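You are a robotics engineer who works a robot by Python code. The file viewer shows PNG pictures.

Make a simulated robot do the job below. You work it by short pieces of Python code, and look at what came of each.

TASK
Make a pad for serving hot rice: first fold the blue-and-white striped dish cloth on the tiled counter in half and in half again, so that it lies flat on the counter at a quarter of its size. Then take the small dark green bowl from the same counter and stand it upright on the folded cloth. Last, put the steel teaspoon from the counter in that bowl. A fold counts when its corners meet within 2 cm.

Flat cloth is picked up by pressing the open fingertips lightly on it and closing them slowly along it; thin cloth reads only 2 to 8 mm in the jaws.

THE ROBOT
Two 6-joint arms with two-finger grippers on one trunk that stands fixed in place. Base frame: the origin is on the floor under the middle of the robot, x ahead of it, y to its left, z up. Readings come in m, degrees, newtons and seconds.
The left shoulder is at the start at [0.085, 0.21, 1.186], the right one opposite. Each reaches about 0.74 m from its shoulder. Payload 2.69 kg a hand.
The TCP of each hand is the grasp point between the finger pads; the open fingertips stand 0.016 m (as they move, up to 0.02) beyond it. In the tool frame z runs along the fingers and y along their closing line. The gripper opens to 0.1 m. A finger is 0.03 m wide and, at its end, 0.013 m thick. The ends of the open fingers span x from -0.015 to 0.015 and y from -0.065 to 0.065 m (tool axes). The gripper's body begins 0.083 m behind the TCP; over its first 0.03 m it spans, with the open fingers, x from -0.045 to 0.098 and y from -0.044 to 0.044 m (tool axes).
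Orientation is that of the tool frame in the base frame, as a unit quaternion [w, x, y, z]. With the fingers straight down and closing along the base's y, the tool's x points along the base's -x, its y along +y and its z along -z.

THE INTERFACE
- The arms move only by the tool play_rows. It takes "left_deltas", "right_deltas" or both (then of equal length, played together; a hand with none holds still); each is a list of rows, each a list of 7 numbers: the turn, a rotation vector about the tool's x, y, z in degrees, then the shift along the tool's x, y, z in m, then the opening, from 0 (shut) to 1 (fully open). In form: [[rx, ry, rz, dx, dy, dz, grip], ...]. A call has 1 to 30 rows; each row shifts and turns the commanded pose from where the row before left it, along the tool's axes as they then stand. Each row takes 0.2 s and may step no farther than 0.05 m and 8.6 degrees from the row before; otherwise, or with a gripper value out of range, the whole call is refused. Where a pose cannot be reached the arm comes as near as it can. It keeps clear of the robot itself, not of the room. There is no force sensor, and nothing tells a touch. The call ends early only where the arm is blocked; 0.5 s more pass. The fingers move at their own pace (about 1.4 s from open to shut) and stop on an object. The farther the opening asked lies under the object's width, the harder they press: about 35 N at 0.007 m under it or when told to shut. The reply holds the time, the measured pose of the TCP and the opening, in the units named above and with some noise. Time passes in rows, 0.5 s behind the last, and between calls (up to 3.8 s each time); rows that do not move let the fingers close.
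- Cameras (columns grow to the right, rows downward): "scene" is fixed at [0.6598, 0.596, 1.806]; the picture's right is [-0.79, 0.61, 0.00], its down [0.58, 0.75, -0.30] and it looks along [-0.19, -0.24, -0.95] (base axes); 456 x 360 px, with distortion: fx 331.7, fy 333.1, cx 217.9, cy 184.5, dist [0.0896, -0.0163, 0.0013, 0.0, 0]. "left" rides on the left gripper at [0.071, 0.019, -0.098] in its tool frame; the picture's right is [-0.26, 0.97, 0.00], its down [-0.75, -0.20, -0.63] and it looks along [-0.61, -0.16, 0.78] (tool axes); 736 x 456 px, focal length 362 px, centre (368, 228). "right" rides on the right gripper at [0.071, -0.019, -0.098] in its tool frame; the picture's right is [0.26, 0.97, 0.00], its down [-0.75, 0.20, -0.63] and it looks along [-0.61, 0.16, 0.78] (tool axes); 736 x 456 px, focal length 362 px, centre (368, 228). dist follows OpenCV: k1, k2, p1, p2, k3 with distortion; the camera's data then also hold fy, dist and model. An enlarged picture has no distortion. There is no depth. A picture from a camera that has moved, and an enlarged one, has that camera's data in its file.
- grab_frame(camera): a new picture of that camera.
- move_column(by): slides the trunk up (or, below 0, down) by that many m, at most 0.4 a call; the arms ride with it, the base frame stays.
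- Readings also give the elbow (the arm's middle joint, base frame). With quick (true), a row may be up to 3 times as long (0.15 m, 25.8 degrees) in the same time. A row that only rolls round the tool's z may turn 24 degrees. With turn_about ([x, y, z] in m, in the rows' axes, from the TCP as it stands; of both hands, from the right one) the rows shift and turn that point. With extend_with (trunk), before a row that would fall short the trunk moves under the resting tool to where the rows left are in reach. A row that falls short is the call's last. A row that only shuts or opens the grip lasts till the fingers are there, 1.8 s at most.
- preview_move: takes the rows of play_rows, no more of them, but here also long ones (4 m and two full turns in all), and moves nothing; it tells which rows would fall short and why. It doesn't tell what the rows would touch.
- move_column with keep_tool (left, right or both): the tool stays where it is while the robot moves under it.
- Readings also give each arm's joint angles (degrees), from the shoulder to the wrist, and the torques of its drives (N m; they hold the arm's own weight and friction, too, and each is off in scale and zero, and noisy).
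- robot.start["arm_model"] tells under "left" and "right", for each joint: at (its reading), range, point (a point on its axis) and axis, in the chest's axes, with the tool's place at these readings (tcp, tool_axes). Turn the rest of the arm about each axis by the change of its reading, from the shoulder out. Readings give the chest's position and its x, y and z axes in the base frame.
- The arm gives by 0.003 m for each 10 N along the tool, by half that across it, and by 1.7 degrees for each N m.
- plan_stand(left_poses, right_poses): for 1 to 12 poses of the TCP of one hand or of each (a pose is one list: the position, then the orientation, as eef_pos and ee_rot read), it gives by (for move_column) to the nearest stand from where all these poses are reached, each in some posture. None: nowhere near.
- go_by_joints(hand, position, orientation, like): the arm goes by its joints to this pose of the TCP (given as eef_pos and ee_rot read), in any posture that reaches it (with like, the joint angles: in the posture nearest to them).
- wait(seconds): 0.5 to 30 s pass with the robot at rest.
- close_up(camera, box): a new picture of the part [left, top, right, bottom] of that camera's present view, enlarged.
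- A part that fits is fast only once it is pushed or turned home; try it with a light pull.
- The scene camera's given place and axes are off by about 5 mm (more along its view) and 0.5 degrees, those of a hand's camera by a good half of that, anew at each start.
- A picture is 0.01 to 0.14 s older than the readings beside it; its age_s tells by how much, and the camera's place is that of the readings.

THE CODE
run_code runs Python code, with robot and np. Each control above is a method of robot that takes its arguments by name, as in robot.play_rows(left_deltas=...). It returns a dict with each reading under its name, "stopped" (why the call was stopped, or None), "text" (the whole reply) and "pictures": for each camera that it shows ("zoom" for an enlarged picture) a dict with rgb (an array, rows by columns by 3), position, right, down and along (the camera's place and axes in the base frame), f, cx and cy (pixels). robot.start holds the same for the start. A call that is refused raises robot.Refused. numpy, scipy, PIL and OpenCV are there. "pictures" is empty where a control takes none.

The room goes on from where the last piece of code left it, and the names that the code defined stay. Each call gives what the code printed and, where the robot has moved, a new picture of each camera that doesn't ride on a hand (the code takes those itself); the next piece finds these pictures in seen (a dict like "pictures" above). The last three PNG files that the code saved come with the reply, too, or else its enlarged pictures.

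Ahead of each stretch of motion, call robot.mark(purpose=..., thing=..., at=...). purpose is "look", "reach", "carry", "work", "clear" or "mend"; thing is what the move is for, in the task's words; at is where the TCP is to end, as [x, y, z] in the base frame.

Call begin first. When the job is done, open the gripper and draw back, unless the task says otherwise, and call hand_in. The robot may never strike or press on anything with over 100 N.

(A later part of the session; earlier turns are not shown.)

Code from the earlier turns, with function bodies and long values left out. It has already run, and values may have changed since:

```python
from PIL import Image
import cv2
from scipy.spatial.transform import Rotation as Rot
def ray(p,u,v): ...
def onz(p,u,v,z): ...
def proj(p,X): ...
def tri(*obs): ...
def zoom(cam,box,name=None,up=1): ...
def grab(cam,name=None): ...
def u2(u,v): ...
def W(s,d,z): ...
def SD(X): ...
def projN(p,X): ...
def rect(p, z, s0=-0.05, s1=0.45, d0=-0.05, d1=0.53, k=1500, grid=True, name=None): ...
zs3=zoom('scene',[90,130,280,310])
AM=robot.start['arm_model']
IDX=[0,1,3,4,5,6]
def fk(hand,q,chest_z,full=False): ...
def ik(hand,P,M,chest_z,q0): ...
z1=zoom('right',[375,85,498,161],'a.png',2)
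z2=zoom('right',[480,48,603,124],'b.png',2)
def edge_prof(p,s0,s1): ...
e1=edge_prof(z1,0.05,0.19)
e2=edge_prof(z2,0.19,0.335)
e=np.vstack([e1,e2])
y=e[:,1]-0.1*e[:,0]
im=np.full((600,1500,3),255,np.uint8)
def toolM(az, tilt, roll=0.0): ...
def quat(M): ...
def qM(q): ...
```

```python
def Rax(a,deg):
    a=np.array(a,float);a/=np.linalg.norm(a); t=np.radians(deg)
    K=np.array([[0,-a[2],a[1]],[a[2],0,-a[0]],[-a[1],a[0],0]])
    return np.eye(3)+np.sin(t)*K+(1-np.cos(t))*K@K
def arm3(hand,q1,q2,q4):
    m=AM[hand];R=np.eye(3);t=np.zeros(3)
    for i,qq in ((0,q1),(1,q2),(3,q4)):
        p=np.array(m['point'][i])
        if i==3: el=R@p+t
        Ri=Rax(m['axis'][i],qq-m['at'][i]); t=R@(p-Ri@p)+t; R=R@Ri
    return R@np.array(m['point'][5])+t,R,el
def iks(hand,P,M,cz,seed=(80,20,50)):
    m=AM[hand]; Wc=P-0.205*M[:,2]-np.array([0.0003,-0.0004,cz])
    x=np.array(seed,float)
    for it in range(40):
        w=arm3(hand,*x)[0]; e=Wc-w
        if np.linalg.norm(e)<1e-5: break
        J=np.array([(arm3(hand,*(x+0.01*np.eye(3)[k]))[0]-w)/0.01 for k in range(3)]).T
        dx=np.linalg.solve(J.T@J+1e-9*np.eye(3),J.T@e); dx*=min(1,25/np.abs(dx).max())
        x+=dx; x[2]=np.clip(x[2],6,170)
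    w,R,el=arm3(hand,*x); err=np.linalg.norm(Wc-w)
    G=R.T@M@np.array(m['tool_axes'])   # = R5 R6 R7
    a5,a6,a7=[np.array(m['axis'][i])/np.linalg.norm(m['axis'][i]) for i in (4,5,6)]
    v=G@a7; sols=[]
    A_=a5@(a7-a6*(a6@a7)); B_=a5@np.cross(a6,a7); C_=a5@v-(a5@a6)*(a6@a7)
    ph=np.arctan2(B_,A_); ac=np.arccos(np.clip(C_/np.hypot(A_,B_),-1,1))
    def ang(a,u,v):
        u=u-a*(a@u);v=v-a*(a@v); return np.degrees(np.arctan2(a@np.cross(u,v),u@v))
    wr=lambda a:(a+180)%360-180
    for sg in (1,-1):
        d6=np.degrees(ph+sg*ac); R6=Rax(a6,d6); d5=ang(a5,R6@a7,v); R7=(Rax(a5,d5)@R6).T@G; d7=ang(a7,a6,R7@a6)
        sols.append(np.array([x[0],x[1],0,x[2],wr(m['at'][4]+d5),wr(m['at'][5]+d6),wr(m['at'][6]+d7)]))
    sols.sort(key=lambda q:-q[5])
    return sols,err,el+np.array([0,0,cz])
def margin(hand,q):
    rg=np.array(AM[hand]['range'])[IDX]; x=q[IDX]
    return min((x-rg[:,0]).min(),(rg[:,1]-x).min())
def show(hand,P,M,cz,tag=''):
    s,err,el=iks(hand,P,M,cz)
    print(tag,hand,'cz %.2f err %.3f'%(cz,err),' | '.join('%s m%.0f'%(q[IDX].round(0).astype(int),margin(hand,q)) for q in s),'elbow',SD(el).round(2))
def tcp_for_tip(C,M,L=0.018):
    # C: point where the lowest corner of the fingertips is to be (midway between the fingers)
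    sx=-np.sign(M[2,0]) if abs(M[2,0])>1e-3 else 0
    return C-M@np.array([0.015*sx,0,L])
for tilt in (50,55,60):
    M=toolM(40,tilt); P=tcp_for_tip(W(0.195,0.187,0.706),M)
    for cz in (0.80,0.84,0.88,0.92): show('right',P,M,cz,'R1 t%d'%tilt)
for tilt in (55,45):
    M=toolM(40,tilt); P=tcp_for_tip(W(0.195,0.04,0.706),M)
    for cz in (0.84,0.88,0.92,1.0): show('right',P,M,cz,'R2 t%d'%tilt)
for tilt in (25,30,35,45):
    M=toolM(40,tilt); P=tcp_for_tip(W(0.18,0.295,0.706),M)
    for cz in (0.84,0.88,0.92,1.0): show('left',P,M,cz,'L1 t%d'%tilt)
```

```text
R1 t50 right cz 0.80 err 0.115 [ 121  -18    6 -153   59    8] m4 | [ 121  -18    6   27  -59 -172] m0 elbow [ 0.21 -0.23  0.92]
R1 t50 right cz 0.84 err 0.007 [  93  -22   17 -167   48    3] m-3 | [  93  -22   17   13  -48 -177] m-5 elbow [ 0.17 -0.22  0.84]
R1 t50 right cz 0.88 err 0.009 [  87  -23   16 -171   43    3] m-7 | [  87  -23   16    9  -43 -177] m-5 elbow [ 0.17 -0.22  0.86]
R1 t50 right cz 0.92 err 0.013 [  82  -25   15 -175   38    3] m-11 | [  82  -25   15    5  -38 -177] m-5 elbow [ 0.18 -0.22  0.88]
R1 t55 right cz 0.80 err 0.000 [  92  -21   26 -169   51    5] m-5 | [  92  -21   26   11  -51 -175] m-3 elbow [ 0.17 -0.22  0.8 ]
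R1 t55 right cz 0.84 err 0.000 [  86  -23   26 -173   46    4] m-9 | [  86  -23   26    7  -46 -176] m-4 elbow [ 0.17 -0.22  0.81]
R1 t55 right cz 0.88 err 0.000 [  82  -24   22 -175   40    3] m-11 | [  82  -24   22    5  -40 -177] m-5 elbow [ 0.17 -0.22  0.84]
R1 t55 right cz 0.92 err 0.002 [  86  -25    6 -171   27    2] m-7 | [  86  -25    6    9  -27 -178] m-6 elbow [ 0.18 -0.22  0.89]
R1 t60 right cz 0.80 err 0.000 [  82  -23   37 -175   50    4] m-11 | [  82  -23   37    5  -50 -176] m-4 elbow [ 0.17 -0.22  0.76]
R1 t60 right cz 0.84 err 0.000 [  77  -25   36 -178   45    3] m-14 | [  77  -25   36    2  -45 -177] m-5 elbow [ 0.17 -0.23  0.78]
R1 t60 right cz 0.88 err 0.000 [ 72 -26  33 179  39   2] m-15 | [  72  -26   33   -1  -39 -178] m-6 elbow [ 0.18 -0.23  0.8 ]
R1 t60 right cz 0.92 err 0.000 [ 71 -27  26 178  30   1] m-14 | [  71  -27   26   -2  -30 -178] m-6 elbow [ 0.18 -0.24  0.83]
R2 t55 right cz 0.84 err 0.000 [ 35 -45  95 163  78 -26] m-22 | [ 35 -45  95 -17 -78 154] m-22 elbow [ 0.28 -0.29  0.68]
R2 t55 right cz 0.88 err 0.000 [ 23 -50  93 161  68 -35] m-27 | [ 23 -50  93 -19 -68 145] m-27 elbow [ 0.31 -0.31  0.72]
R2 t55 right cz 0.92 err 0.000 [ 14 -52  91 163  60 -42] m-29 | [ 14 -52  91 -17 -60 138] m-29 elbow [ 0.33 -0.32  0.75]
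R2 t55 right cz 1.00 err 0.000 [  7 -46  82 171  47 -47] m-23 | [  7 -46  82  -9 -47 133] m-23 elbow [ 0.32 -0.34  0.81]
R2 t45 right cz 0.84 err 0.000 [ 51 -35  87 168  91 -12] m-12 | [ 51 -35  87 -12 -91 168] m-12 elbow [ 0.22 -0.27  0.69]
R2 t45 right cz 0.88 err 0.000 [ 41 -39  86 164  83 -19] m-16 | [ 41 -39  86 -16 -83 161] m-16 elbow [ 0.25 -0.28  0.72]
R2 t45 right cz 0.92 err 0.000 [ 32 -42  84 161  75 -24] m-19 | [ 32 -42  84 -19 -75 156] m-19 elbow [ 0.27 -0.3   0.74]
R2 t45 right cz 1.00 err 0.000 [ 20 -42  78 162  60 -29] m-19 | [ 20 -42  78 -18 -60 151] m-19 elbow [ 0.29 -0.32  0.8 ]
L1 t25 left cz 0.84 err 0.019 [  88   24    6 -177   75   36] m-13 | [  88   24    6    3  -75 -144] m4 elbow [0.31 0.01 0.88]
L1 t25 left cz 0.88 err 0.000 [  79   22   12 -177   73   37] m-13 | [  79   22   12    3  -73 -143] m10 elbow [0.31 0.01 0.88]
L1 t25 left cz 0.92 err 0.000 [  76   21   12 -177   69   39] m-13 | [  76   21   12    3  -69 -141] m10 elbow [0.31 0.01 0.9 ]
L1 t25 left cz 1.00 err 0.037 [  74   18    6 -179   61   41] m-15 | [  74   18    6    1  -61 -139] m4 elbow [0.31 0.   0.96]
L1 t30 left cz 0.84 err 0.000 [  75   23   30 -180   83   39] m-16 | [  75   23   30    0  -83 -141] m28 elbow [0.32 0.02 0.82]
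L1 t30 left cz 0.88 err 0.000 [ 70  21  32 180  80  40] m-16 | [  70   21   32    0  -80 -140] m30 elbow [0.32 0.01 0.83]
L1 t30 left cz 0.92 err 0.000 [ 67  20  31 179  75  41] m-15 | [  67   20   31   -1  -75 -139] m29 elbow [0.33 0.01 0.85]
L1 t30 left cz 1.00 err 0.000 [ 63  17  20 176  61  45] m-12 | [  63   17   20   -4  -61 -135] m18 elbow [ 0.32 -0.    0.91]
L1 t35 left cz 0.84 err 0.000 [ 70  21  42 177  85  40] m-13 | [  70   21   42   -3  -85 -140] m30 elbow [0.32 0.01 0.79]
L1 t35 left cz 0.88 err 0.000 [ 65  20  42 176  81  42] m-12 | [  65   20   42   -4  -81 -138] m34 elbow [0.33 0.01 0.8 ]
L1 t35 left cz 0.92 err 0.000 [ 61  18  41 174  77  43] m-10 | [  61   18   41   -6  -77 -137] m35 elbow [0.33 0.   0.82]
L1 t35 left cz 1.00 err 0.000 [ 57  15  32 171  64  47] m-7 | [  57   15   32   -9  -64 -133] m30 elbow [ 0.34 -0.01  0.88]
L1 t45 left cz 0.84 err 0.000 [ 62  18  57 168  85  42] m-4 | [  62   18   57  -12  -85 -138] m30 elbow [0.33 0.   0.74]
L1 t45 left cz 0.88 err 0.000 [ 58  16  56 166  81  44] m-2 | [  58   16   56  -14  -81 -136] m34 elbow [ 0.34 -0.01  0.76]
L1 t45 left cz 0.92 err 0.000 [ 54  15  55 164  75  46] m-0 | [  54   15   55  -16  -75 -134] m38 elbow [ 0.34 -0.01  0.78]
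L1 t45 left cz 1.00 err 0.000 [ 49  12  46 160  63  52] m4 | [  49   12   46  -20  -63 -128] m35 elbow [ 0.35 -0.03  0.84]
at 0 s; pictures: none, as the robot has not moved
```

```python
def wmap(hand,hs,ss,ds):
    for h in hs:
        print(hand,'wrist-chest',h,'   cols s=',ss)
        for d in ds:
            row=[]
            for s in ss:
                M=toolM(40,0); P=W(s,d,1.0+h-0.205)
                so,err,el=iks(hand,P,M,1.0,seed=(80,20,50))
                q=so[0]
                row.append('     .     ' if err>1e-3 else '%4d%4d%+3d'%(q[1],q[3],round(100*(el[2]-1.0-h))))
            print('d=%5.2f'%d,'|'.join(row))
wmap('right',[-0.1,0,0.1,0.2],[-0.05,0.0,0.05,0.1,0.15,0.2,0.25,0.3],[-0.15,-0.1,-0.05,0,0.02])
wmap('left',[-0.15,0,0.1],[0.05,0.1,0.15,0.2,0.25,0.3,0.4,0.55],[0,0.05,0.1,0.15,0.2,0.25])
```

```text
right wrist-chest -0.1    cols s= [-0.05, 0.0, 0.05, 0.1, 0.15, 0.2, 0.25, 0.3]
d=-0.15    8  68 -8|   1  78-10|  -7  85-12| -18  90-13| -32  93-12| -52  93 -7|     .     |     .     
d=-0.10    5  49 -4|  -1  61 -7|  -8  69 -9| -17  74-10| -27  77-10| -39  78 -9| -53  76 -6|     .     
d=-0.05      .     |  -2  34 -1|  -8  46 -4| -15  54 -6| -23  57 -7| -31  58 -7| -39  56 -6| -46  52 -5
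d= 0.00      .     |     .     |     .     |     .     | -19  22 +1| -25  25 +1| -30  21 +1|     .     
d= 0.02      .     |     .     |     .     |     .     |     .     |     .     |     .     |     .     
right wrist-chest 0    cols s= [-0.05, 0.0, 0.05, 0.1, 0.15, 0.2, 0.25, 0.3]
d=-0.15   12  74-13|   5  84-15|  -2  91-17| -13  96-18| -27  99-19| -45  99-17|     .     |     .     
d=-0.10    8  56-10|   2  67-12|  -4  75-14| -13  80-15| -23  83-16| -35  84-16| -49  82-15|     .     
d=-0.05    6  26 -3|   0  44 -7|  -5  54-10| -12  61-11| -20  64-12| -28  65-13| -36  64-13| -44  60-12
d= 0.00      .     |     .     |  -5  10 +1| -11  30 -4| -17  36 -6| -23  38 -6| -29  36 -6| -33  29 -4
d= 0.02      .     |     .     |     .     |     .     |     .     | -21  15 +0|     .     |     .     
right wrist-chest 0.1    cols s= [-0.05, 0.0, 0.05, 0.1, 0.15, 0.2, 0.25, 0.3]
d=-0.15   17  72-16|  11  82-18|   4  89-19|  -4  94-20| -15  97-21| -27  98-22| -41  96-22| -63  92-19
d=-0.10   13  53-13|   7  65-15|   0  73-17|  -6  78-18| -15  81-19| -24  82-19| -33  81-19| -42  77-19
d=-0.05    9  17 -5|   4  40-10|   0  51-13|  -7  58-14| -14  62-15| -20  63-15| -27  62-15| -33  58-15
d= 0.00      .     |     .     |     .     |  -6  24 -7| -12  32 -8| -17  34 -9| -22  32 -8| -26  24 -6
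d= 0.02      .     |     .     |     .     |     .     |     .     |     .     |     .     |     .     
right wrist-chest 0.2    cols s= [-0.05, 0.0, 0.05, 0.1, 0.15, 0.2, 0.25, 0.3]
d=-0.15   21  60-17|  16  71-19|  11  78-20|   4  84-20|  -3  87-21| -11  88-21| -19  87-21| -27  84-21
d=-0.10   17  37-13|  12  52-16|   7  61-17|   1  67-18|  -5  70-19| -12  72-19| -18  71-19| -24  67-18
d=-0.05      .     |   9   9 -8|   4  35-13|   0  44-14|  -5  49-15| -11  50-15| -16  49-15| -21  44-14
d= 0.00      .     |     .     |     .     |     .     |     .     |     .     |     .     |     .     
d= 0.02      .     |     .     |     .     |     .     |     .     |     .     |     .     |     .     
left wrist-chest -0.15    cols s= [0.05, 0.1, 0.15, 0.2, 0.25, 0.3, 0.4, 0.55]
d= 0.00  -11  24 +2| -12  53 -3| -11  70 -7| -10  84 -9|  -7  95-11|  -2 104-12|  14 117-13|  57 120 +2
d= 0.05      .     |  -4  39 -1|  -3  60 -5|  -1  74 -8|   2  85-10|   7  94-11|  24 107-11|  61 109 +2
d= 0.10      .     |     .     |   3  44 -2|   6  61 -5|  10  73 -8|  15  82 -9|  30  94 -9|  61  96 +1
d= 0.15      .     |     .     |   8  12 +5|  11  43 -2|  15  58 -5|  21  68 -6|  34  80 -7|  59  82 +0
d= 0.20      .     |     .     |     .     |     .     |  20  35 +0|  25  49 -3|  36  63 -4|  56  66 +0
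d= 0.25      .     |     .     |     .     |     .     |     .     |     .     |  37  39 -1|  53  43 +0
left wrist-chest 0    cols s= [0.05, 0.1, 0.15, 0.2, 0.25, 0.3, 0.4, 0.55]
d= 0.00   -9  45 -9|  -8  66-13|  -7  82-16|  -5  95-19|   0 107-20|   6 116-22|  34 130-21|     .     
d= 0.05   -2  28 -5|  -1  55-11|   0  72-15|   4  85-17|   9  96-19|  17 106-20|  43 118-18|     .     
d= 0.10      .     |   4  38 -8|   7  59-12|  11  73-15|  17  84-17|  25  93-18|  47 105-16|     .     
d= 0.15      .     |     .     |  13  40 -8|  17  58-12|  22  70-14|  29  79-15|  49  91-15|     .     
d= 0.20      .     |     .     |     .     |  21  35 -7|  26  51-10|  32  62-12|  48  75-13|  79  76 -5
d= 0.25      .     |     .     |     .     |     .     |  29  17 -3|  34  38 -8|  47  54-10|  69  56 -8
left wrist-chest 0.1    cols s= [0.05, 0.1, 0.15, 0.2, 0.25, 0.3, 0.4, 0.55]
d= 0.00   -4  41-13|  -3  64-17|  -1  80-20|   2  93-22|   7 104-23|  16 113-23|  48 126-21|     .     
d= 0.05    1  21 -8|   3  52-15|   6  69-18|  10  83-20|  16  94-22|  25 103-22|  54 115-20|     .     
d= 0.10      .     |   8  33-11|  12  56-15|  16  71-18|  23  82-20|  31  91-21|  56 102-19|     .     
d= 0.15      .     |     .     |  16  35-11|  21  54-15|  27  67-17|  35  77-19|  55  88-18|     .     
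d= 0.20      .     |     .     |     .     |  24  29-10|  30  48-14|  37  59-16|  53  72-17|  89  72 -9
d= 0.25      .     |     .     |     .     |     .     |     .     |  37  33-11|  51  51-14|  74  52-13
at 0 s; pictures: none, as the robot has not moved
```

```python
PRE={}
for h in ('left','right'):
    m=AM[h]; ax=np.array([np.array(m['axis'][i])/np.linalg.norm(m['axis'][i]) for i in IDX])
    Ks=[np.array([[0,-a[2],a[1]],[a[2],0,-a[0]],[-a[1],a[0],0]]) for a in ax]
    U,_,Vt=np.linalg.svd(np.array(m['tool_axes']).T)
    PRE[h]=dict(ax=ax,p=np.array([m['point'][i] for i in IDX]),at=np.array(m['at'])[IDX],K=Ks,K2=[k@k for k in Ks],tcp=np.array(m['tcp']),M=U@Vt,rg=np.array(m['range'])[IDX])
def fk6(h,x,cz):
    m=PRE[h];R=np.eye(3);t=np.array([0.0003,-0.0004,cz]);ps=np.zeros((6,3));axs=np.zeros((6,3)); th=np.radians(x-m['at'])
    for i in range(6):
        p=m['p'][i]; ps[i]=R@p+t; axs[i]=R@m['ax'][i]
        Ri=np.eye(3)+np.sin(th[i])*m['K'][i]+(1-np.cos(th[i]))*m['K2'][i]
        t=R@(p-Ri@p)+t; R=R@Ri
    return R@m['tcp']+t,R@m['M'],ps,axs
def rv(R): return cv2.Rodrigues(np.ascontiguousarray(R))[0].ravel()
def ik6(h,P,M,cz,x0,n=40):
    x=np.array(x0,float)
    for it in range(n):
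        p,R,ps,axs=fk6(h,x,cz); e=np.r_[P-p,0.2*rv(M@R.T)]
        if np.linalg.norm(e)<2e-5: break
        J=np.vstack([np.cross(axs,p-ps).T,0.2*axs.T])
        dx=np.degrees(np.linalg.solve(J.T@J+(1e-6+0.02*e@e)*np.eye(6),J.T@e)); dx*=min(1,20/np.abs(dx).max())
        x+=dx; x[2]=max(x[2],4)
    p,R,ps,axs=fk6(h,x,cz); e=np.r_[P-p,0.2*rv(M@R.T)]
    x=(x+180)%360-180
    return x,np.linalg.norm(e),ps
def mg(h,x):
    rg=PRE[h]['rg']; return min((x-rg[:,0]).min(),(rg[:,1]-x).min())
def seed(h,br,M,cz=1.0):
    x=np.array([75,15 if h=='left' else -10,45,-160 if br>0 else 15,80*br,0.])
    R=fk6(h,x,cz)[1]; a=np.degrees(np.arctan2(M[:,0]@R[:,1],M[:,0]@R[:,0]))
    x[5]=a*np.sign(fk6(h,x,cz)[3][5]@R[:,2]); return x
def show(h,P,M,cz,tag=''):
    o=[]
    for br in (1,-1):
        x,err,ps=ik6(h,P,M,cz,seed(h,br,M))
        o.append('%-36s m%3.0f el %s'%(x.round(0).astype(int),mg(h,x),SD(ps[2]).round(2)) if err<1e-3 else '%-62s'%('  short %.3f'%err))
    print('%-14s %s cz%.2f'%(tag,h[0],cz),' | '.join(o))
for az in (41,50,60):
  for tilt in (50,55,60):
    M=toolM(az,tilt); P=tcp_for_tip(W(0.195,0.187,0.706),M)
    for cz in (0.76,0.82,0.88): show('right',P,M,cz,'R1 a%d t%d'%(az,tilt))
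for az,s,d in ((45,0.18,0.035),(60,0.166,0.07)):
  for tilt in (10,15,20,30,40):
    M=toolM(az,tilt); P=tcp_for_tip(W(s,d,0.706),M)
    for cz in (0.82,0.88,0.94): show('right',P,M,cz,'R2 a%d t%d'%(az,tilt))
for az,s,d in ((45,0.18,0.28),(60,0.228,0.30)):
  for tilt in (20,25,30,35,45):
    M=toolM(az,tilt); P=tcp_for_tip(W(s,d,0.706),M)
    for cz in (0.82,0.88,0.94): show('left',P,M,cz,'L1 a%d t%d'%(az,tilt))
```

```text
61   -5 -107 -178]      m-13 el [ 0.23 -0.23  0.8 ]
R2 a45 t20     r cz0.94 [ 63 -24  61 180 100 -10]            m-16 el [ 0.16 -0.25  0.82] | [ 64 -39  58 -12 -98 178]            m-16 el [ 0.24 -0.25  0.83]
R2 a45 t30     r cz0.82 [  73  -19   74 -171  110   -4]      m -7 el [ 0.14 -0.24  0.74] | [  73  -37   75   -6 -111 -179]      m-14 el [ 0.23 -0.23  0.74]
R2 a45 t30     r cz0.88 [  61  -24   78 -180  105  -11]      m-16 el [ 0.17 -0.25  0.76] | [  61  -42   74  -15 -102  174]      m-19 el [ 0.25 -0.25  0.77]
R2 a45 t30     r cz0.94 [ 50 -28  78 174  97 -17]            m-10 el [ 0.19 -0.27  0.78] | [ 51 -45  71 -21 -92 170]            m-22 el [ 0.27 -0.27  0.81]
R2 a45 t40     r cz0.82 [  62  -23   89 -176  107   -9]      m-12 el [ 0.16 -0.25  0.7 ] | [  62  -43   85  -16 -104  173]      m-20 el [ 0.26 -0.25  0.72]
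R2 a45 t40     r cz0.88 [ 49 -29  91 175 100 -18]            m-11 el [ 0.2  -0.27  0.72] | [ 50 -48  84 -23 -94 165]            m-25 el [ 0.29 -0.27  0.76]
R2 a45 t40     r cz0.94 [ 37 -33  90 171  90 -26]            m-10 el [ 0.23 -0.3   0.75] | [ 38 -51  81 -27 -82 159]            m-28 el [ 0.3  -0.28  0.8 ]
R2 a60 t10     r cz0.82   short 0.030                                                  |   short 0.031                                                 
R2 a60 t10     r cz0.88   short 0.027                                                  |   short 0.029                                                 
R2 a60 t10     r cz0.94   short 0.031                                                  |   short 0.033                                                 
R2 a60 t15     r cz0.82   short 0.015                                                  |   short 0.015                                                 
R2 a60 t15     r cz0.88   short 0.011                                                  |   short 0.045                                                 
R2 a60 t15     r cz0.94   short 0.012                                                  |   short 0.039                                                 
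R2 a60 t20     r cz0.82 [  99  -12   20 -152   90  -22]      m 11 el [ 0.13 -0.22  0.86] | [  96  -24   38   21 -100  174]      m -2 el [ 0.19 -0.22  0.83]
R2 a60 t20     r cz0.88 [  88  -15   29 -158   89  -22]      m  6 el [ 0.13 -0.23  0.87] | [ 86 -28  41  13 -95 171]            m -5 el [ 0.19 -0.22  0.85]
R2 a60 t20     r cz0.94 [  80  -17   29 -163   83  -24]      m  1 el [ 0.14 -0.23  0.89] | [ 79 -30  38   8 -88 168]            m -7 el [ 0.2  -0.23  0.88]
R2 a60 t30     r cz0.82 [  82  -13   51 -156   96  -18]      m  8 el [ 0.12 -0.23  0.79] | [  81  -27   62   14 -103  172]      m -4 el [ 0.19 -0.22  0.77]
R2 a60 t30     r cz0.88 [  72  -16   55 -162   93  -22]      m  2 el [ 0.13 -0.24  0.8 ] | [ 71 -31  61   6 -97 167]            m -8 el [ 0.2  -0.23  0.8 ]
R2 a60 t30     r cz0.94 [  64  -19   54 -167   86  -26]      m -3 el [ 0.14 -0.25  0.83] | [ 64 -33  58   1 -89 162]            m-10 el [ 0.21 -0.25  0.83]
R2 a60 t40     r cz0.82 [  71  -14   67 -157   95  -19]      m  7 el [ 0.12 -0.25  0.74] | [  70  -30   76    9 -101  168]      m -7 el [ 0.2  -0.24  0.73]
R2 a60 t40     r cz0.88 [  61  -17   69 -162   90  -25]      m  2 el [ 0.13 -0.26  0.76] | [ 61 -34  74   2 -94 161]            m-11 el [ 0.22 -0.25  0.76]
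R2 a60 t40     r cz0.94 [  53  -20   67 -166   83  -30]      m -2 el [ 0.15 -0.28  0.78] | [ 52 -36  71  -2 -86 156]            m-13 el [ 0.23 -0.26  0.8 ]
L1 a45 t20     l cz0.82   short 0.017                                                  |   short 0.010                                                 
L1 a45 t20     l cz0.88   short 0.003                                                  |   short 0.055                                                 
L1 a45 t20     l cz0.94   short 0.009                                                  |   short 0.008                                                 
L1 a45 t25     l cz0.82 [  82   34   29 -174   94   33]      m-10 el [0.35 0.04 0.85] | [  82   21   32    1  -96 -136]      m 19 el [0.3  0.01 0.83]
L1 a45 t25     l cz0.88 [  74   32   34 -173   91   35]      m -9 el [0.36 0.04 0.87] | [  73   19   37    0  -93 -134]      m 22 el [0.31 0.01 0.84]
L1 a45 t25     l cz0.94 [  68   30   33 -173   84   37]      m -9 el [0.36 0.04 0.9 ] | [  68   17   35   -1  -86 -132]      m 29 el [0.31 0.   0.87]
L1 a45 t30     l cz0.82 [  76   33   44 -175   99   35]      m-11 el [0.36 0.04 0.82] | [  76   20   44   -3  -99 -135]      m 16 el [0.31 0.01 0.79]
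L1 a45 t30     l cz0.88 [  68   31   47 -175   94   37]      m-11 el [0.37 0.04 0.84] | [  68   18   47   -4  -94 -133]      m 21 el [0.31 0.   0.81]
L1 a45 t30     l cz0.94 [  63   29   46 -176   87   39]      m-12 el [0.37 0.04 0.87] | [  63   15   45   -6  -87 -131]      m 28 el [ 0.32 -0.01  0.84]
L1 a45 t35     l cz0.82 [  71   32   54 -178  100   36]      m-14 el [0.36 0.04 0.79] | [  71   18   53   -8  -99 -135]      m 16 el [0.31 0.   0.77]
L1 a45 t35     l cz0.88 [  64   30   56 -178   95   39]      m-14 el [0.37 0.04 0.82] | [  64   16   54   -9  -94 -133]      m 21 el [ 0.32 -0.    0.79]
L1 a45 t35     l cz0.94 [  58   28   55 -179   88   41]      m-15 el [0.38 0.03 0.85] | [  59   14   52  -11  -86 -130]      m 29 el [ 0.32 -0.02  0.82]
L1 a45 t45     l cz0.82 [ 64  30  70 175 101  38]            m-11 el [0.37 0.04 0.76] | [  64   14   63  -18  -97 -135]      m 18 el [ 0.31 -0.01  0.73]
L1 a45 t45     l cz0.88 [ 57  28  70 174  95  40]            m-10 el [0.38 0.03 0.78] | [  57   12   63  -20  -90 -132]      m 25 el [ 0.32 -0.02  0.76]
L1 a45 t45     l cz0.94 [ 51  25  68 172  88  43]            m -8 el [0.38 0.02 0.81] | [  52   10   59  -23  -82 -128]      m 33 el [ 0.33 -0.03  0.79]
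L1 a60 t20     l cz0.82   short 0.012                                                  |   short 0.011                                                 
L1 a60 t20     l cz0.88   short 0.085                                                  |   short 0.031                                                 
L1 a60 t20     l cz0.94   short 0.005                                                  |   short 0.004                                                 
L1 a60 t25     l cz0.82 [  83   38   26 -178   96   42]      m-14 el [0.37 0.05 0.86] | [  83   25   26   -2  -96 -126]      m 19 el [0.32 0.02 0.84]
L1 a60 t25     l cz0.88 [  74   36   32 -176   93   45]      m-12 el [0.37 0.05 0.87] | [  73   23   33   -2  -94 -124]      m 21 el [0.32 0.02 0.85]
L1 a60 t25     l cz0.94 [  68   34   30 -175   86   47]      m-11 el [0.38 0.05 0.9 ] | [  68   21   31   -3  -87 -122]      m 28 el [0.33 0.01 0.88]
L1 a60 t30     l cz0.82 [  76   37   41 -179  101   44]      m-15 el [0.37 0.05 0.83] | [  76   23   39   -6 -100 -125]      m 15 el [0.32 0.02 0.8 ]
L1 a60 t30     l cz0.88 [  68   35   44 -178   97   47]      m-14 el [0.38 0.05 0.85] | [  69   21   43   -7  -96 -123]      m 19 el [0.33 0.01 0.82]
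L1 a60 t30     l cz0.94 [  63   33   42 -179   90   50]      m-15 el [0.38 0.04 0.88] | [  63   19   40   -8  -89 -120]      m 26 el [0.33 0.01 0.85]
L1 a60 t35     l cz0.82 [ 72  36  51 177 103  45]            m-13 el [0.38 0.05 0.8 ] | [  72   22   47  -11 -101 -125]      m 14 el [0.32 0.01 0.78]
L1 a60 t35     l cz0.88 [ 65  34  53 178  99  48]            m-14 el [0.38 0.05 0.83] | [  65   19   49  -12  -96 -122]      m 19 el [0.33 0.01 0.8 ]
L1 a60 t35     l cz0.94 [ 59  31  51 177  92  51]            m-13 el [0.39 0.04 0.86] | [  60   17   46  -13  -89 -119]      m 26 el [ 0.33 -0.    0.83]
L1 a60 t45     l cz0.82 [ 65  33  65 169 105  46]            m -5 el [0.38 0.04 0.77] | [  66   18   56  -22  -99 -125]      m 16 el [0.32 0.   0.74]
L1 a60 t45     l cz0.88 [ 58  30  66 169  99  49]            m -5 el [0.38 0.04 0.79] | [  59   16   56  -23  -93 -121]      m 22 el [ 0.33 -0.01  0.77]
L1 a60 t45     l cz0.94 [ 53  28  63 167  92  53]            m -3 el [0.39 0.02 0.82] | [  54   13   52  -25  -85 -117]      m 30 el [ 0.34 -0.02  0.8 ]
at 0 s; pictures: none, as the robot has not moved
```

```python
def show1(h,P,M,cz,br,tag='',x0=None):
    x,err,ps=ik6(h,P,M,cz,seed(h,br,M) if x0 is None else x0,n=80)
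    print('%-16s %s cz%.2f'%(tag,h[0],cz),'%-34s m%3.0f el %s'%(x.round(0).astype(int),mg(h,x),SD(ps[2]).round(2)) if err<1e-3 else 'short %.3f'%err)
    return x
for az in (41,50):
  for tilt in (50,53,56,60):
    M=toolM(az,tilt); P=tcp_for_tip(W(0.195,0.187,0.706),M)
    for cz in (0.72,0.77,0.82): show1('right',P,M,cz,1,'R1 a%d t%d'%(az,tilt))
for az,s,d in ((45,0.18,0.035),(52,0.17,0.05),(60,0.166,0.07)):
  for tilt in (10,15,20,25,35):
    M=toolM(az,tilt); P=tcp_for_tip(W(s,d,0.706),M)
    for cz in (0.82,0.88): show1('right',P,M,cz,1,'R2 a%d t%d'%(az,tilt))
```

```text
R1 a41 t50       r cz0.72 short 0.031
R1 a41 t50       r cz0.77 short 0.023
R1 a41 t50       r cz0.82 short 0.008
R1 a41 t53       r cz0.72 short 0.012
R1 a41 t53       r cz0.77 [ 104  -18   14 -159   51    2]    m  5 el [ 0.17 -0.22  0.82]
R1 a41 t53       r cz0.82 [  92  -21   24 -167   51    3]    m -3 el [ 0.16 -0.22  0.82]
R1 a41 t56       r cz0.72 [ 107  -16   17 -158   54    3]    m  6 el [ 0.17 -0.22  0.79]
R1 a41 t56       r cz0.77 [  94  -19   30 -166   56    4]    m -2 el [ 0.16 -0.22  0.78]
R1 a41 t56       r cz0.82 [  85  -22   35 -171   54    3]    m -7 el [ 0.16 -0.22  0.79]
R1 a41 t60       r cz0.72 [  97  -17   34 -165   59    5]    m -1 el [ 0.16 -0.22  0.75]
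R1 a41 t60       r cz0.77 [  87  -21   41 -171   58    4]    m -7 el [ 0.16 -0.22  0.75]
R1 a41 t60       r cz0.82 [  78  -23   43 -175   53    2]    m-11 el [ 0.16 -0.23  0.76]
R1 a50 t50       r cz0.72 short 0.083
R1 a50 t50       r cz0.77 short 0.054
R1 a50 t50       r cz0.82 short 0.019
R1 a50 t53       r cz0.72 short 0.061
R1 a50 t53       r cz0.77 short 0.009
R1 a50 t53       r cz0.82 [  93  -18   18 -153   48  -14]    m  5 el [ 0.15 -0.22  0.83]
R1 a50 t56       r cz0.72 [ 107  -14   11 -144   50  -14]    m  9 el [ 0.16 -0.22  0.79]
R1 a50 t56       r cz0.77 [  94  -17   26 -153   53  -11]    m  6 el [ 0.15 -0.22  0.78]
R1 a50 t56       r cz0.82 [  86  -19   30 -158   51  -12]    m  4 el [ 0.15 -0.22  0.8 ]
R1 a50 t60       r cz0.72 [  96  -15   30 -152   55   -9]    m  8 el [ 0.14 -0.22  0.75]
R1 a50 t60       r cz0.77 [  87  -18   37 -157   54  -10]    m  5 el [ 0.14 -0.22  0.75]
R1 a50 t60       r cz0.82 [  79  -20   39 -161   50  -13]    m  3 el [ 0.15 -0.23  0.77]
R2 a45 t10       r cz0.82 [ 101  -14   21 -157  100   -4]    m  7 el [ 0.15 -0.22  0.87]
R2 a45 t10       r cz0.88 [  89  -18   31 -165  100   -4]    m -1 el [ 0.15 -0.22  0.87]
R2 a45 t15       r cz0.82 [  91  -15   42 -162  107   -1]    m  2 el [ 0.14 -0.22  0.82]
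R2 a45 t15       r cz0.88 [  80  -19   48 -170  105   -4]    m -6 el [ 0.14 -0.23  0.83]
R2 a45 t20       r cz0.82 [  84  -17   55 -165  109   -1]    m -1 el [ 0.14 -0.23  0.79]
R2 a45 t20       r cz0.88 [  73  -21   60 -173  106   -5]    m -9 el [ 0.15 -0.24  0.8 ]
R2 a45 t25       r cz0.82 [  78  -18   65 -168  110   -2]    m -4 el [ 0.14 -0.23  0.77]
R2 a45 t25       r cz0.88 [  67  -22   70 -177  106   -8]    m-13 el [ 0.16 -0.25  0.78]
R2 a45 t35       r cz0.82 [  68  -21   82 -174  109   -6]    m-10 el [ 0.15 -0.24  0.72]
R2 a45 t35       r cz0.88 [ 55 -27  85 178 103 -14]          m-14 el [ 0.18 -0.26  0.74]
R2 a52 t10       r cz0.82 short 0.019
R2 a52 t10       r cz0.88 short 0.009
R2 a52 t15       r cz0.82 [  98  -13   26 -157   98  -11]    m  7 el [ 0.14 -0.22  0.86]
R2 a52 t15       r cz0.88 [  86  -16   34 -163   97  -12]    m  1 el [ 0.14 -0.22  0.86]
R2 a52 t20       r cz0.82 [  89  -14   44 -160  103   -9]    m  4 el [ 0.13 -0.23  0.81]
R2 a52 t20       r cz0.88 [  78  -17   49 -167  100  -12]    m -3 el [ 0.14 -0.23  0.82]
R2 a52 t25       r cz0.82 [  82  -15   55 -162  104   -9]    m  2 el [ 0.13 -0.23  0.78]
R2 a52 t25       r cz0.88 [  71  -19   60 -169  101  -13]    m -5 el [ 0.14 -0.24  0.8 ]
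R2 a52 t35       r cz0.82 [  71  -17   73 -165  103  -11]    m -1 el [ 0.13 -0.24  0.74]
R2 a52 t35       r cz0.88 [  60  -21   76 -172   99  -17]    m -8 el [ 0.15 -0.26  0.75]
R2 a60 t10       r cz0.82 short 0.030
R2 a60 t10       r cz0.88 short 0.027
R2 a60 t15       r cz0.82 short 0.015
R2 a60 t15       r cz0.88 short 0.011
R2 a60 t20       r cz0.82 [  99  -12   20 -152   90  -22]    m 11 el [ 0.13 -0.22  0.86]
R2 a60 t20       r cz0.88 [  88  -15   29 -158   89  -22]    m  6 el [ 0.13 -0.23  0.87]
R2 a60 t25       r cz0.82 [  89  -12   39 -155   95  -19]    m  9 el [ 0.12 -0.23  0.82]
R2 a60 t25       r cz0.88 [  79  -16   44 -161   92  -21]    m  3 el [ 0.13 -0.23  0.83]
R2 a60 t35       r cz0.82 [  76  -13   60 -156   96  -18]    m  8 el [ 0.11 -0.24  0.76]
R2 a60 t35       r cz0.88 [  67  -17   62 -162   92  -23]    m  2 el [ 0.13 -0.25  0.78]
at 0 s; pictures: none, as the robot has not moved
```

```python
for tilt in (10,15,20):
  for cz in (1.179,1.08):
    for az,s,d in ((40,0.24,0.205),(58,0.21,0.068)):
        M=toolM(az,tilt); P=tcp_for_tip(W(s,d,0.706),M); show1('left',P,M,cz,-1,'drag a%d t%d'%(az,tilt))
def foldM(az,tilt,roll):
    # roll>0: fingers swing to the left of azimuth az (about the horizontal fold line)
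    a=np.array([np.cos(np.radians(az)),np.sin(np.radians(az)),0])
    return Rax(a,roll)@toolM(az,tilt)
az=58; a=np.array([np.cos(np.radians(az)),np.sin(np.radians(az)),0]); nl=np.array([-a[1],a[0],0])
M0=W(0.165,0.052,0.706)
for cz in (0.85,0.88):
  for off,hh,roll in ((0,0,0),(0.03,0.08,10),(0.11,0.13,30),(0.11,0.13,45),(0.05,0.10,35),(-0.02,0.02,30),(-0.02,0.02,15)):
    M=foldM(az,22,roll); P=tcp_for_tip(M0+0.02*a,toolM(az,22))+off*nl+[0,0,hh]; show1('right',P,M,cz,1,'o%.2f h%.2f r%d'%(off,hh,roll))
    for rl in sorted({roll,0}):
        M=foldM(az,25,rl); P=tcp_for_tip(M0+0.26*a,toolM(az,25))+off*nl+[0,0,hh]; show1('left',P,M,cz,-1,'   r%d'%rl)
```

```text
drag a40 t10     l cz1.18 short 0.047
drag a58 t10     l cz1.18 [  29   -5   65  -12  -88 -112]    m 18 el [ 0.37 -0.14  0.94]
drag a40 t10     l cz1.08 [  44   16   56   10  -93 -137]    m 22 el [ 0.38 -0.02  0.91]
drag a58 t10     l cz1.08 [  32   -4   84  -11 -110 -115]    m  5 el [ 0.36 -0.13  0.85]
drag a40 t15     l cz1.18 [  44   11   32    3  -65 -136]    m 30 el [ 0.36 -0.04  1.  ]
drag a58 t15     l cz1.18 [  27   -7   65  -19  -86 -111]    m 16 el [ 0.37 -0.15  0.93]
drag a40 t15     l cz1.08 [  41   14   63    5  -92 -136]    m 23 el [ 0.38 -0.04  0.89]
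drag a58 t15     l cz1.08 [  30   -8   84  -19 -107 -117]    m  8 el [ 0.35 -0.14  0.84]
drag a40 t20     l cz1.18 [  39   10   42   -3  -65 -133]    m 33 el [ 0.37 -0.06  0.98]
drag a58 t20     l cz1.18 [  25  -10   65  -26  -83 -109]    m 13 el [ 0.36 -0.16  0.93]
drag a40 t20     l cz1.08 [  37   12   68   -1  -90 -135]    m 25 el [ 0.39 -0.05  0.87]
drag a58 t20     l cz1.08 [  29  -11   84  -27 -103 -118]    m 12 el [ 0.35 -0.16  0.84]
o0.00 h0.00 r0   r cz0.85 [  89  -14   34 -158   92  -18]    m  6 el [ 0.13 -0.23  0.85]
   r0            l cz0.85 [  81   24   24   -2  -91 -127]    m 22 el [0.32 0.02 0.86]
o0.03 h0.08 r10  r cz0.85 [ 108  -10   10 -138   89  -18]    m  8 el [ 0.14 -0.23  0.94]
   r0            l cz0.85 [  83   29   35    0 -105 -132]    m 10 el [0.33 0.03 0.88]
   r10           l cz0.85 short 0.015
o0.11 h0.13 r30  r cz0.85 short 0.021
   r0            l cz0.85 [  77   39   61    7 -125 -136]    m-10 el [0.38 0.06 0.86]
   r30           l cz0.85 short 0.006
o0.11 h0.13 r45  r cz0.85 short 0.075
   r0            l cz0.85 [  77   39   61    7 -125 -136]    m-10 el [0.38 0.06 0.86]
   r45           l cz0.85 short 0.027
o0.05 h0.10 r35  r cz0.85 short 0.116
   r0            l cz0.85 [  82   31   43    1 -111 -133]    m  4 el [0.34 0.04 0.88]
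   r35           l cz0.85 short 0.048
o-0.02 h0.02 r30 r cz0.85 short 0.120
   r0            l cz0.85 short 0.017
   r30           l cz0.85 short 0.066
o-0.02 h0.02 r15 r cz0.85 short 0.073
   r0            l cz0.85 short 0.017
   r15           l cz0.85 short 0.044
o0.00 h0.00 r0   r cz0.88 [  84  -16   36 -161   90  -19]    m  3 el [ 0.13 -0.23  0.85]
   r0            l cz0.88 [  76   23   27   -2  -90 -126]    m 25 el [0.32 0.02 0.86]
o0.03 h0.08 r10  r cz0.88 [  99  -12   22 -143   92  -15]    m 11 el [ 0.13 -0.22  0.92]
   r0            l cz0.88 [  78   28   41    1 -106 -130]    m  9 el [0.34 0.03 0.88]
   r10           l cz0.88 short 0.089
o0.11 h0.13 r30  r cz0.88 [ 103  -14   19 -123   94   -5]    m  9 el [ 0.15 -0.22  0.94]
   r0            l cz0.88 [  71   39   67    9 -125 -134]    m-10 el [0.39 0.06 0.86]
   r30           l cz0.88 [  90   28   15  -23 -109 -148]    m  6 el [0.32 0.02 0.94]
o0.11 h0.13 r45  r cz0.88 short 0.006
   r0            l cz0.88 [  71   39   67    9 -125 -134]    m-10 el [0.39 0.06 0.86]
   r45           l cz0.88 short 0.024
o0.05 h0.10 r35  r cz0.88 short 0.112
   r0            l cz0.88 [  76   31   49    2 -112 -132]    m  3 el [0.35 0.04 0.88]
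   r35           l cz0.88 short 0.044
o-0.02 h0.02 r30 r cz0.88 short 0.117
   r0            l cz0.88 short 0.014
   r30           l cz0.88 short 0.065
o-0.02 h0.02 r15 r cz0.88 short 0.066
   r0            l cz0.88 short 0.014
   r15           l cz0.88 short 0.043
at 0 s; pictures: none, as the robot has not moved
```

```python
Md=toolM(40,17); Pd=tcp_for_tip(W(0.24,0.205,0.706),Md,0.016)
Ph=Pd+[0,0,0.085]
x=show1('left',Ph,Md,1.179,-1)
# joint-space sweep of the way there
x0=np.array(AM['left']['at'])[IDX]
for t in np.linspace(0,1,9):
    p,R,ps,_=fk6('left',x0+(x-x0)*t,1.179); print(round(t,2),p.round(2),R[:,2].round(2),'wrist',ps[4].round(2),'el',ps[2].round(2))
like=[float(v) for v in (x[0],x[1],0,x[2],x[3],x[4],x[5])]
robot.mark(purpose='reach',thing='blue-and-white striped dish cloth',at=[float(v) for v in Pd])
r=robot.go_by_joints(hand='left',position=[float(v) for v in Ph],orientation=quat(Md),like=like)
print(r['text']); last=r
L1=grab('left','l.png'); R1=grab('right','r.png')
```

```text
l cz1.18 [  39   13   62    2  -88 -136]    m 27 el [ 0.38 -0.04  0.98]
0.0 [0.18 0.27 1.16] [-0.  0. -1.] wrist [0.18 0.27 1.37] el [0.13 0.48 1.27]
0.12 [0.22 0.17 1.22] [-0.   -0.63 -0.78] wrist [0.22 0.3  1.38] el [0.17 0.48 1.23]
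0.25 [0.28 0.13 1.33] [ 0.03 -0.98 -0.22] wrist [0.27 0.33 1.37] el [0.21 0.47 1.19]
0.38 [0.37 0.18 1.43] [ 0.2  -0.9   0.38] wrist [0.33 0.36 1.35] el [0.24 0.45 1.15]
0.5 [0.49 0.28 1.45] [ 0.51 -0.5   0.7 ] wrist [0.38 0.38 1.31] el [0.26 0.43 1.11]
0.62 [0.61 0.39 1.36] [ 0.82 -0.01  0.57] wrist [0.44 0.39 1.25] el [0.28 0.39 1.07]
0.75 [0.68 0.44 1.18] [0.95 0.31 0.05] wrist [0.48 0.38 1.17] el [0.29 0.35 1.03]
0.88 [0.66 0.42 0.97] [ 0.74  0.35 -0.57] wrist [0.51 0.35 1.09] el [0.29 0.3  1.  ]
1.0 [0.57 0.33 0.81] [ 0.22  0.19 -0.96] wrist [0.52 0.29 1.01] el [0.28 0.25 0.98]
time_s: 6.5
left_eef_pos: [0.5695, 0.3311, 0.8093]
left_ee_rot: [-0.05, 0.93, 0.337, 0.138]
left_finger_gap: 0.1
left_joint angles: [39.0, 13.1, 0.0, 62.1, 2.3, -88.1, -135.8]
left_joint torques: [12.94, 3.22, 0.17, 4.77, -0.97, 0.35, 0.06]
left_elbow: [0.2833, 0.251, 0.9784]
right_eef_pos: [0.4943, 0.0859, 1.1622]
right_ee_rot: [-0.001, 0.001, 1.0, 0.0]
right_finger_gap: 0.1
right_joint angles: [111.0, -3.4, 0.0, 13.5, -154.0, 114.8, -147.5]
right_joint torques: [12.8, 5.63, -1.1, 4.21, 0.67, -0.01, 0.08]
right_elbow: [0.3283, -0.072, 1.2897]
trunk travel left (down, up): [-0.737, 0.203]
chest position: [0.0004, -0.0005, 1.1791]
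chest axes: [[1.0, 0.0, -0.0003], [0.0, 1.0, -0.0001], [0.0003, 0.0001, 1.0]]
at 7 s; pictures: scene, l.png, r.png
```

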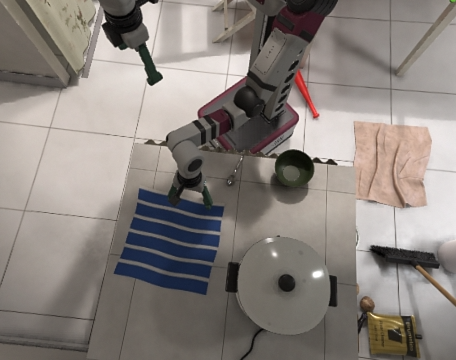

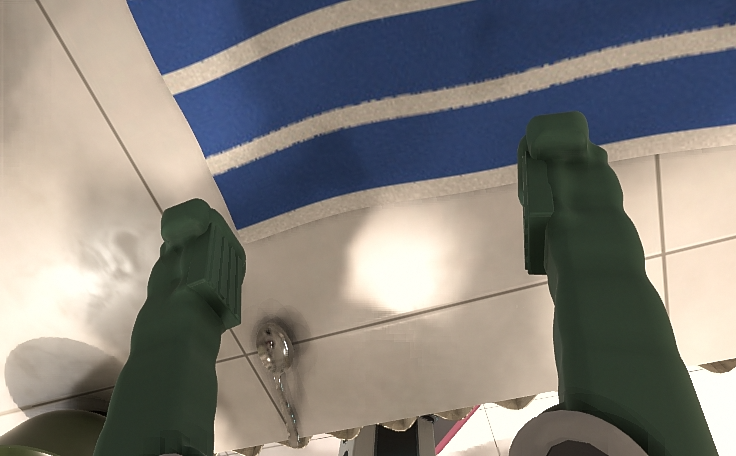

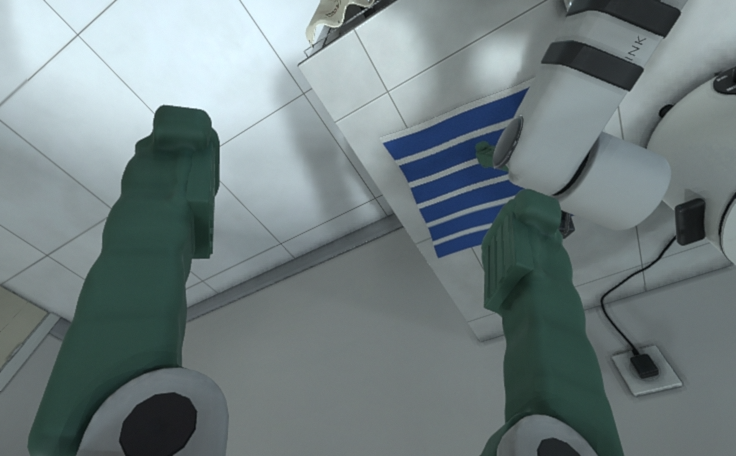

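```python
for z in (0.70,0.705,0.71,0.715):
    print(z,[SD(onz(L1,u,v,z))[:2] for u,v in ((246,354),(663.5,253),(657,155),(206,158),(174,95))])
a=rect(L1,0.708,0.0,0.5,-0.03,0.33,1500); b=rect(zs3,0.708,0.0,0.5,-0.03,0.33,1500)
Image.fromarray(np.hstack([a,b])).save('r.png')
zA=zoom('left',[150,260,350,400],'a.png'); zB=zoom('left',[560,140,736,280],'b.png')
```

```text
0.7 [array([0.3973, 0.0935]), array([0.0855, 0.0931]), array([0.0857, 0.1608]), array([0.3483, 0.2472]), array([0.348 , 0.2878])]
0.705 [array([0.3933, 0.097 ]), array([0.0884, 0.0966]), array([0.0886, 0.1628]), array([0.3454, 0.2473]), array([0.3451, 0.287 ])]
0.71 [array([0.3893, 0.1005]), array([0.0913, 0.1001]), array([0.0915, 0.1648]), array([0.3424, 0.2474]), array([0.3422, 0.2862])]
0.715 [array([0.3853, 0.104 ]), array([0.0942, 0.1037]), array([0.0944, 0.1669]), array([0.3395, 0.2475]), array([0.3393, 0.2855])]
at 7 s; pictures: r.png, a.png, b.png
```

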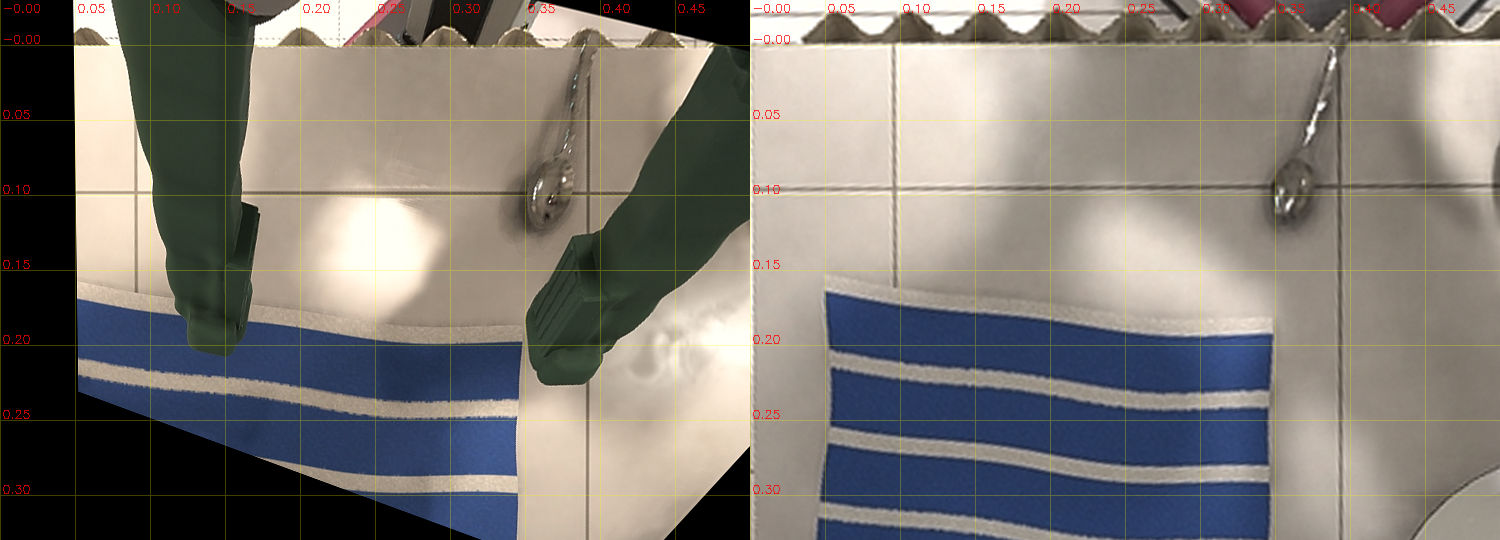

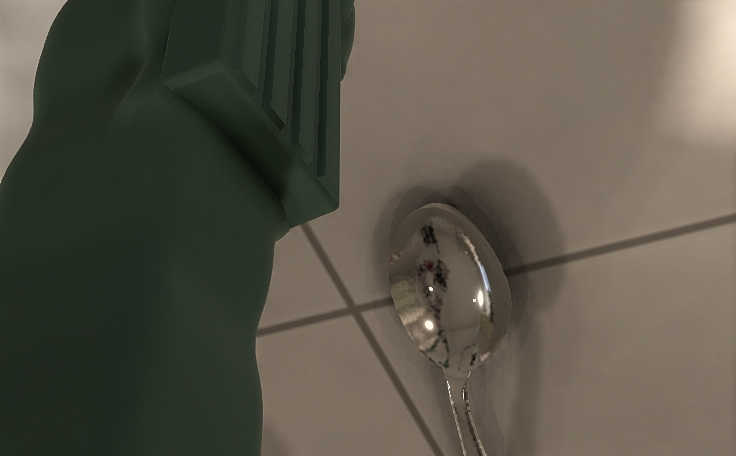

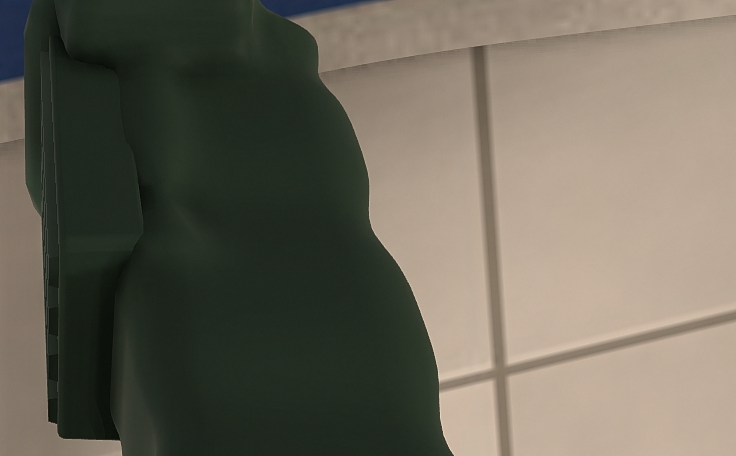

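```python
from scipy.spatial.transform import Slerp
CMD={'left':[Ph.copy(),Md.copy(),1.0],'right':[np.array(last['right_eef_pos']),qM(last['right_ee_rot']),1.0]}
def torows(h,wps):
    P,M,g=CMD[h]; rows=[]
    for p,m,gg in wps:
        rows.append([float(v) for v in np.r_[np.degrees(rv(M.T@m)),M.T@(p-P),gg]]); P,M=p,m
    return rows
def lerp(a,b,n,ease=True):
    out=[]; r=rv(b[1]@a[1].T)
    for i in range(1,n+1):
        t=i/n
        u=(0.5*t+0.5*(3*t*t-2*t**3)) if ease is True else (1-(1-t)**2 if ease=='out' else t)
        out.append((a[0]+(b[0]-a[0])*u,Rot.from_rotvec(r*u).as_matrix()@a[1],a[2]+(b[2]-a[2])*t))
    return out
def status(r,hands=('left','right')):
    print('t',r['time_s'],'stopped',r['stopped'],'chest',r['chest position'][2])
    for h in hands:
        p=np.array(r[h+'_eef_pos']); m=qM(r[h+'_ee_rot'])
        print(h,'SD',SD(p),'meas-cmd mm',(1000*(p-CMD[h][0])).round(1),'rot',np.degrees(rv(CMD[h][1].T@m)).round(1),'gap',r[h+'_finger_gap'])
        print('    q',r[h+'_joint angles'],'tau',r[h+'_joint torques'])
def play(left=None,right=None,preview=False,**kw):
    global last
    args={}
    if left is not None: args['left_deltas']=torows('left',left)
    if right is not None: args['right_deltas']=torows('right',right)
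    if preview:
        r=robot.preview_move(**args); print(r['text']); return r
    r=robot.play_rows(**args,**kw); last=r
    if left is not None: CMD['left']=list(left[-1])
    if right is not None: CMD['right']=list(right[-1])
    status(r,[h for h,w in (('left',left),('right',right)) if w is not None])
    if r['stopped']: print(r['text'])
    return r
def jq(r,h): return np.array(r[h+'_joint angles'])[IDX]
Pd=tcp_for_tip(W(0.24,0.207,0.7125),Md,0.016)
robot.mark(purpose='reach',thing='blue-and-white striped dish cloth',at=[float(v) for v in Pd])
play(left=lerp(CMD['left'],(Pd,Md,1.0),6,'out'))
L2=grab('left','l.png')
zoom('left',[130,160,290,260],'a.png'); zoom('left',[480,80,640,180],'b.png')
```

```text
t 8.1 stopped None chest 1.1791
left SD [0.239  0.2162 0.732 ] meas-cmd mm [-0.2 -0.4 -0.2] rot [-0.  -0.1  0. ] gap 0.1
    q [42.3, 11.2, 0.0, 37.0, 0.9, -66.2, -134.8] tau [13.28, 3.44, 0.25, 4.59, -0.98, 0.18, 0.02]
at 8 s; pictures: scene, l.png, a.png, b.png
```

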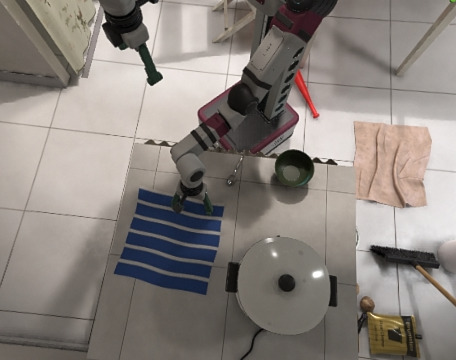

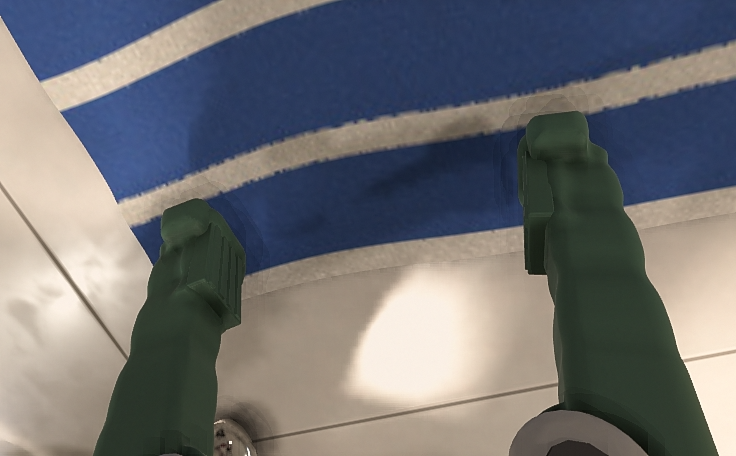

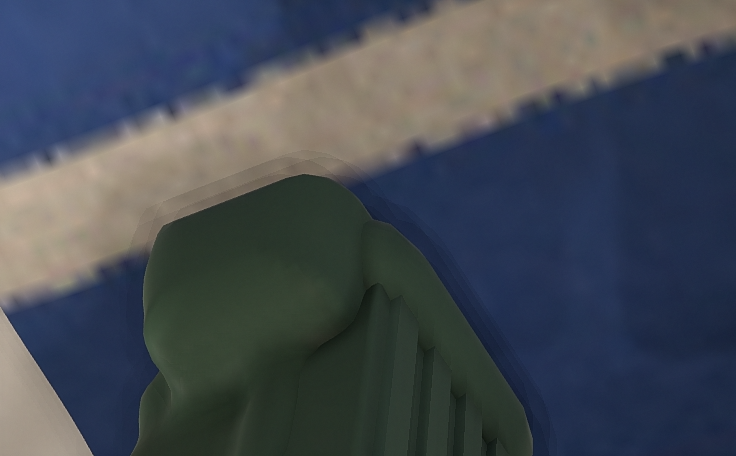

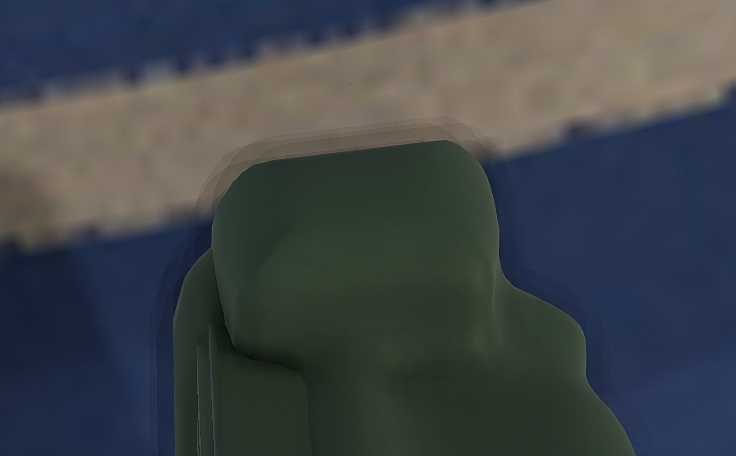

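```python
def ncc(a,b,mask=None):
    a=a.astype(float).mean(2) if a.ndim==3 else a; b=b.astype(float).mean(2) if b.ndim==3 else b
    a=a-cv2.GaussianBlur(a,(0,0),12); b=b-cv2.GaussianBlur(b,(0,0),12)
    return (a*b).sum()/np.sqrt((a*a).sum()*(b*b).sum())
for box in ((0.2,0.27,0.175,0.26),(0.27,0.36,0.24,0.30),(0.2,0.3,0.08,0.115)):
    zz=np.arange(0.700,0.718,0.0005)
    sc=[ncc(rect(L1,z,*box,k=3000,grid=False),rect(L2,z,*box,k=3000,grid=False)) for z in zz]
    print(box,zz[np.argmax(sc)],np.max(sc))
print(tri((L1,206,158),(L2,117,203)),tri((L1,174,95),(L2,60,112)))
```

```text
(0.2, 0.27, 0.175, 0.26) 0.7069999999999992 0.9457356280391036
(0.27, 0.36, 0.24, 0.3) 0.7064999999999992 0.9814935141618792
(0.2, 0.3, 0.08, 0.115) 0.7059999999999993 0.9213276120818079
(array([0.5185, 0.4273, 0.7094]), [0.0, 0.0]) (array([0.5463, 0.4545, 0.7098]), [0.0, 0.0])
at 8 s; pictures: none, as the robot has not moved
```

```python
tau0=np.array(last['left_joint torques'])[IDX]
def fz(h,r,tau0):
    p,R,ps,axs=fk6(h,jq(r,h),r['chest position'][2]); J=np.cross(axs,p-ps)
    dt=np.array(r[h+'_joint torques'])[IDX]-tau0
    return -(J[:,2]@dt)/(J[:,2]@J[:,2])
Pd=tcp_for_tip(W(0.24,0.207,0.7075),Md,0.016)
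r=play(left=lerp(CMD['left'],(Pd,Md,1.0),2,False)); print('Fz',fz('left',r,tau0))
L3=grab('left','l.png')
```

```text
t 9.0 stopped None chest 1.1791
left SD [0.2398 0.215  0.7286] meas-cmd mm [-1.6 -0.7  1.4] rot [-0.  -0.1  0. ] gap 0.1
    q [42.3, 11.1, 0.0, 35.8, 0.8, -65.0, -134.7] tau [13.91, 3.74, 0.25, 4.09, -0.91, 0.32, 0.03]
Fz -0.6661385280265276
at 9 s; pictures: scene, l.png
```

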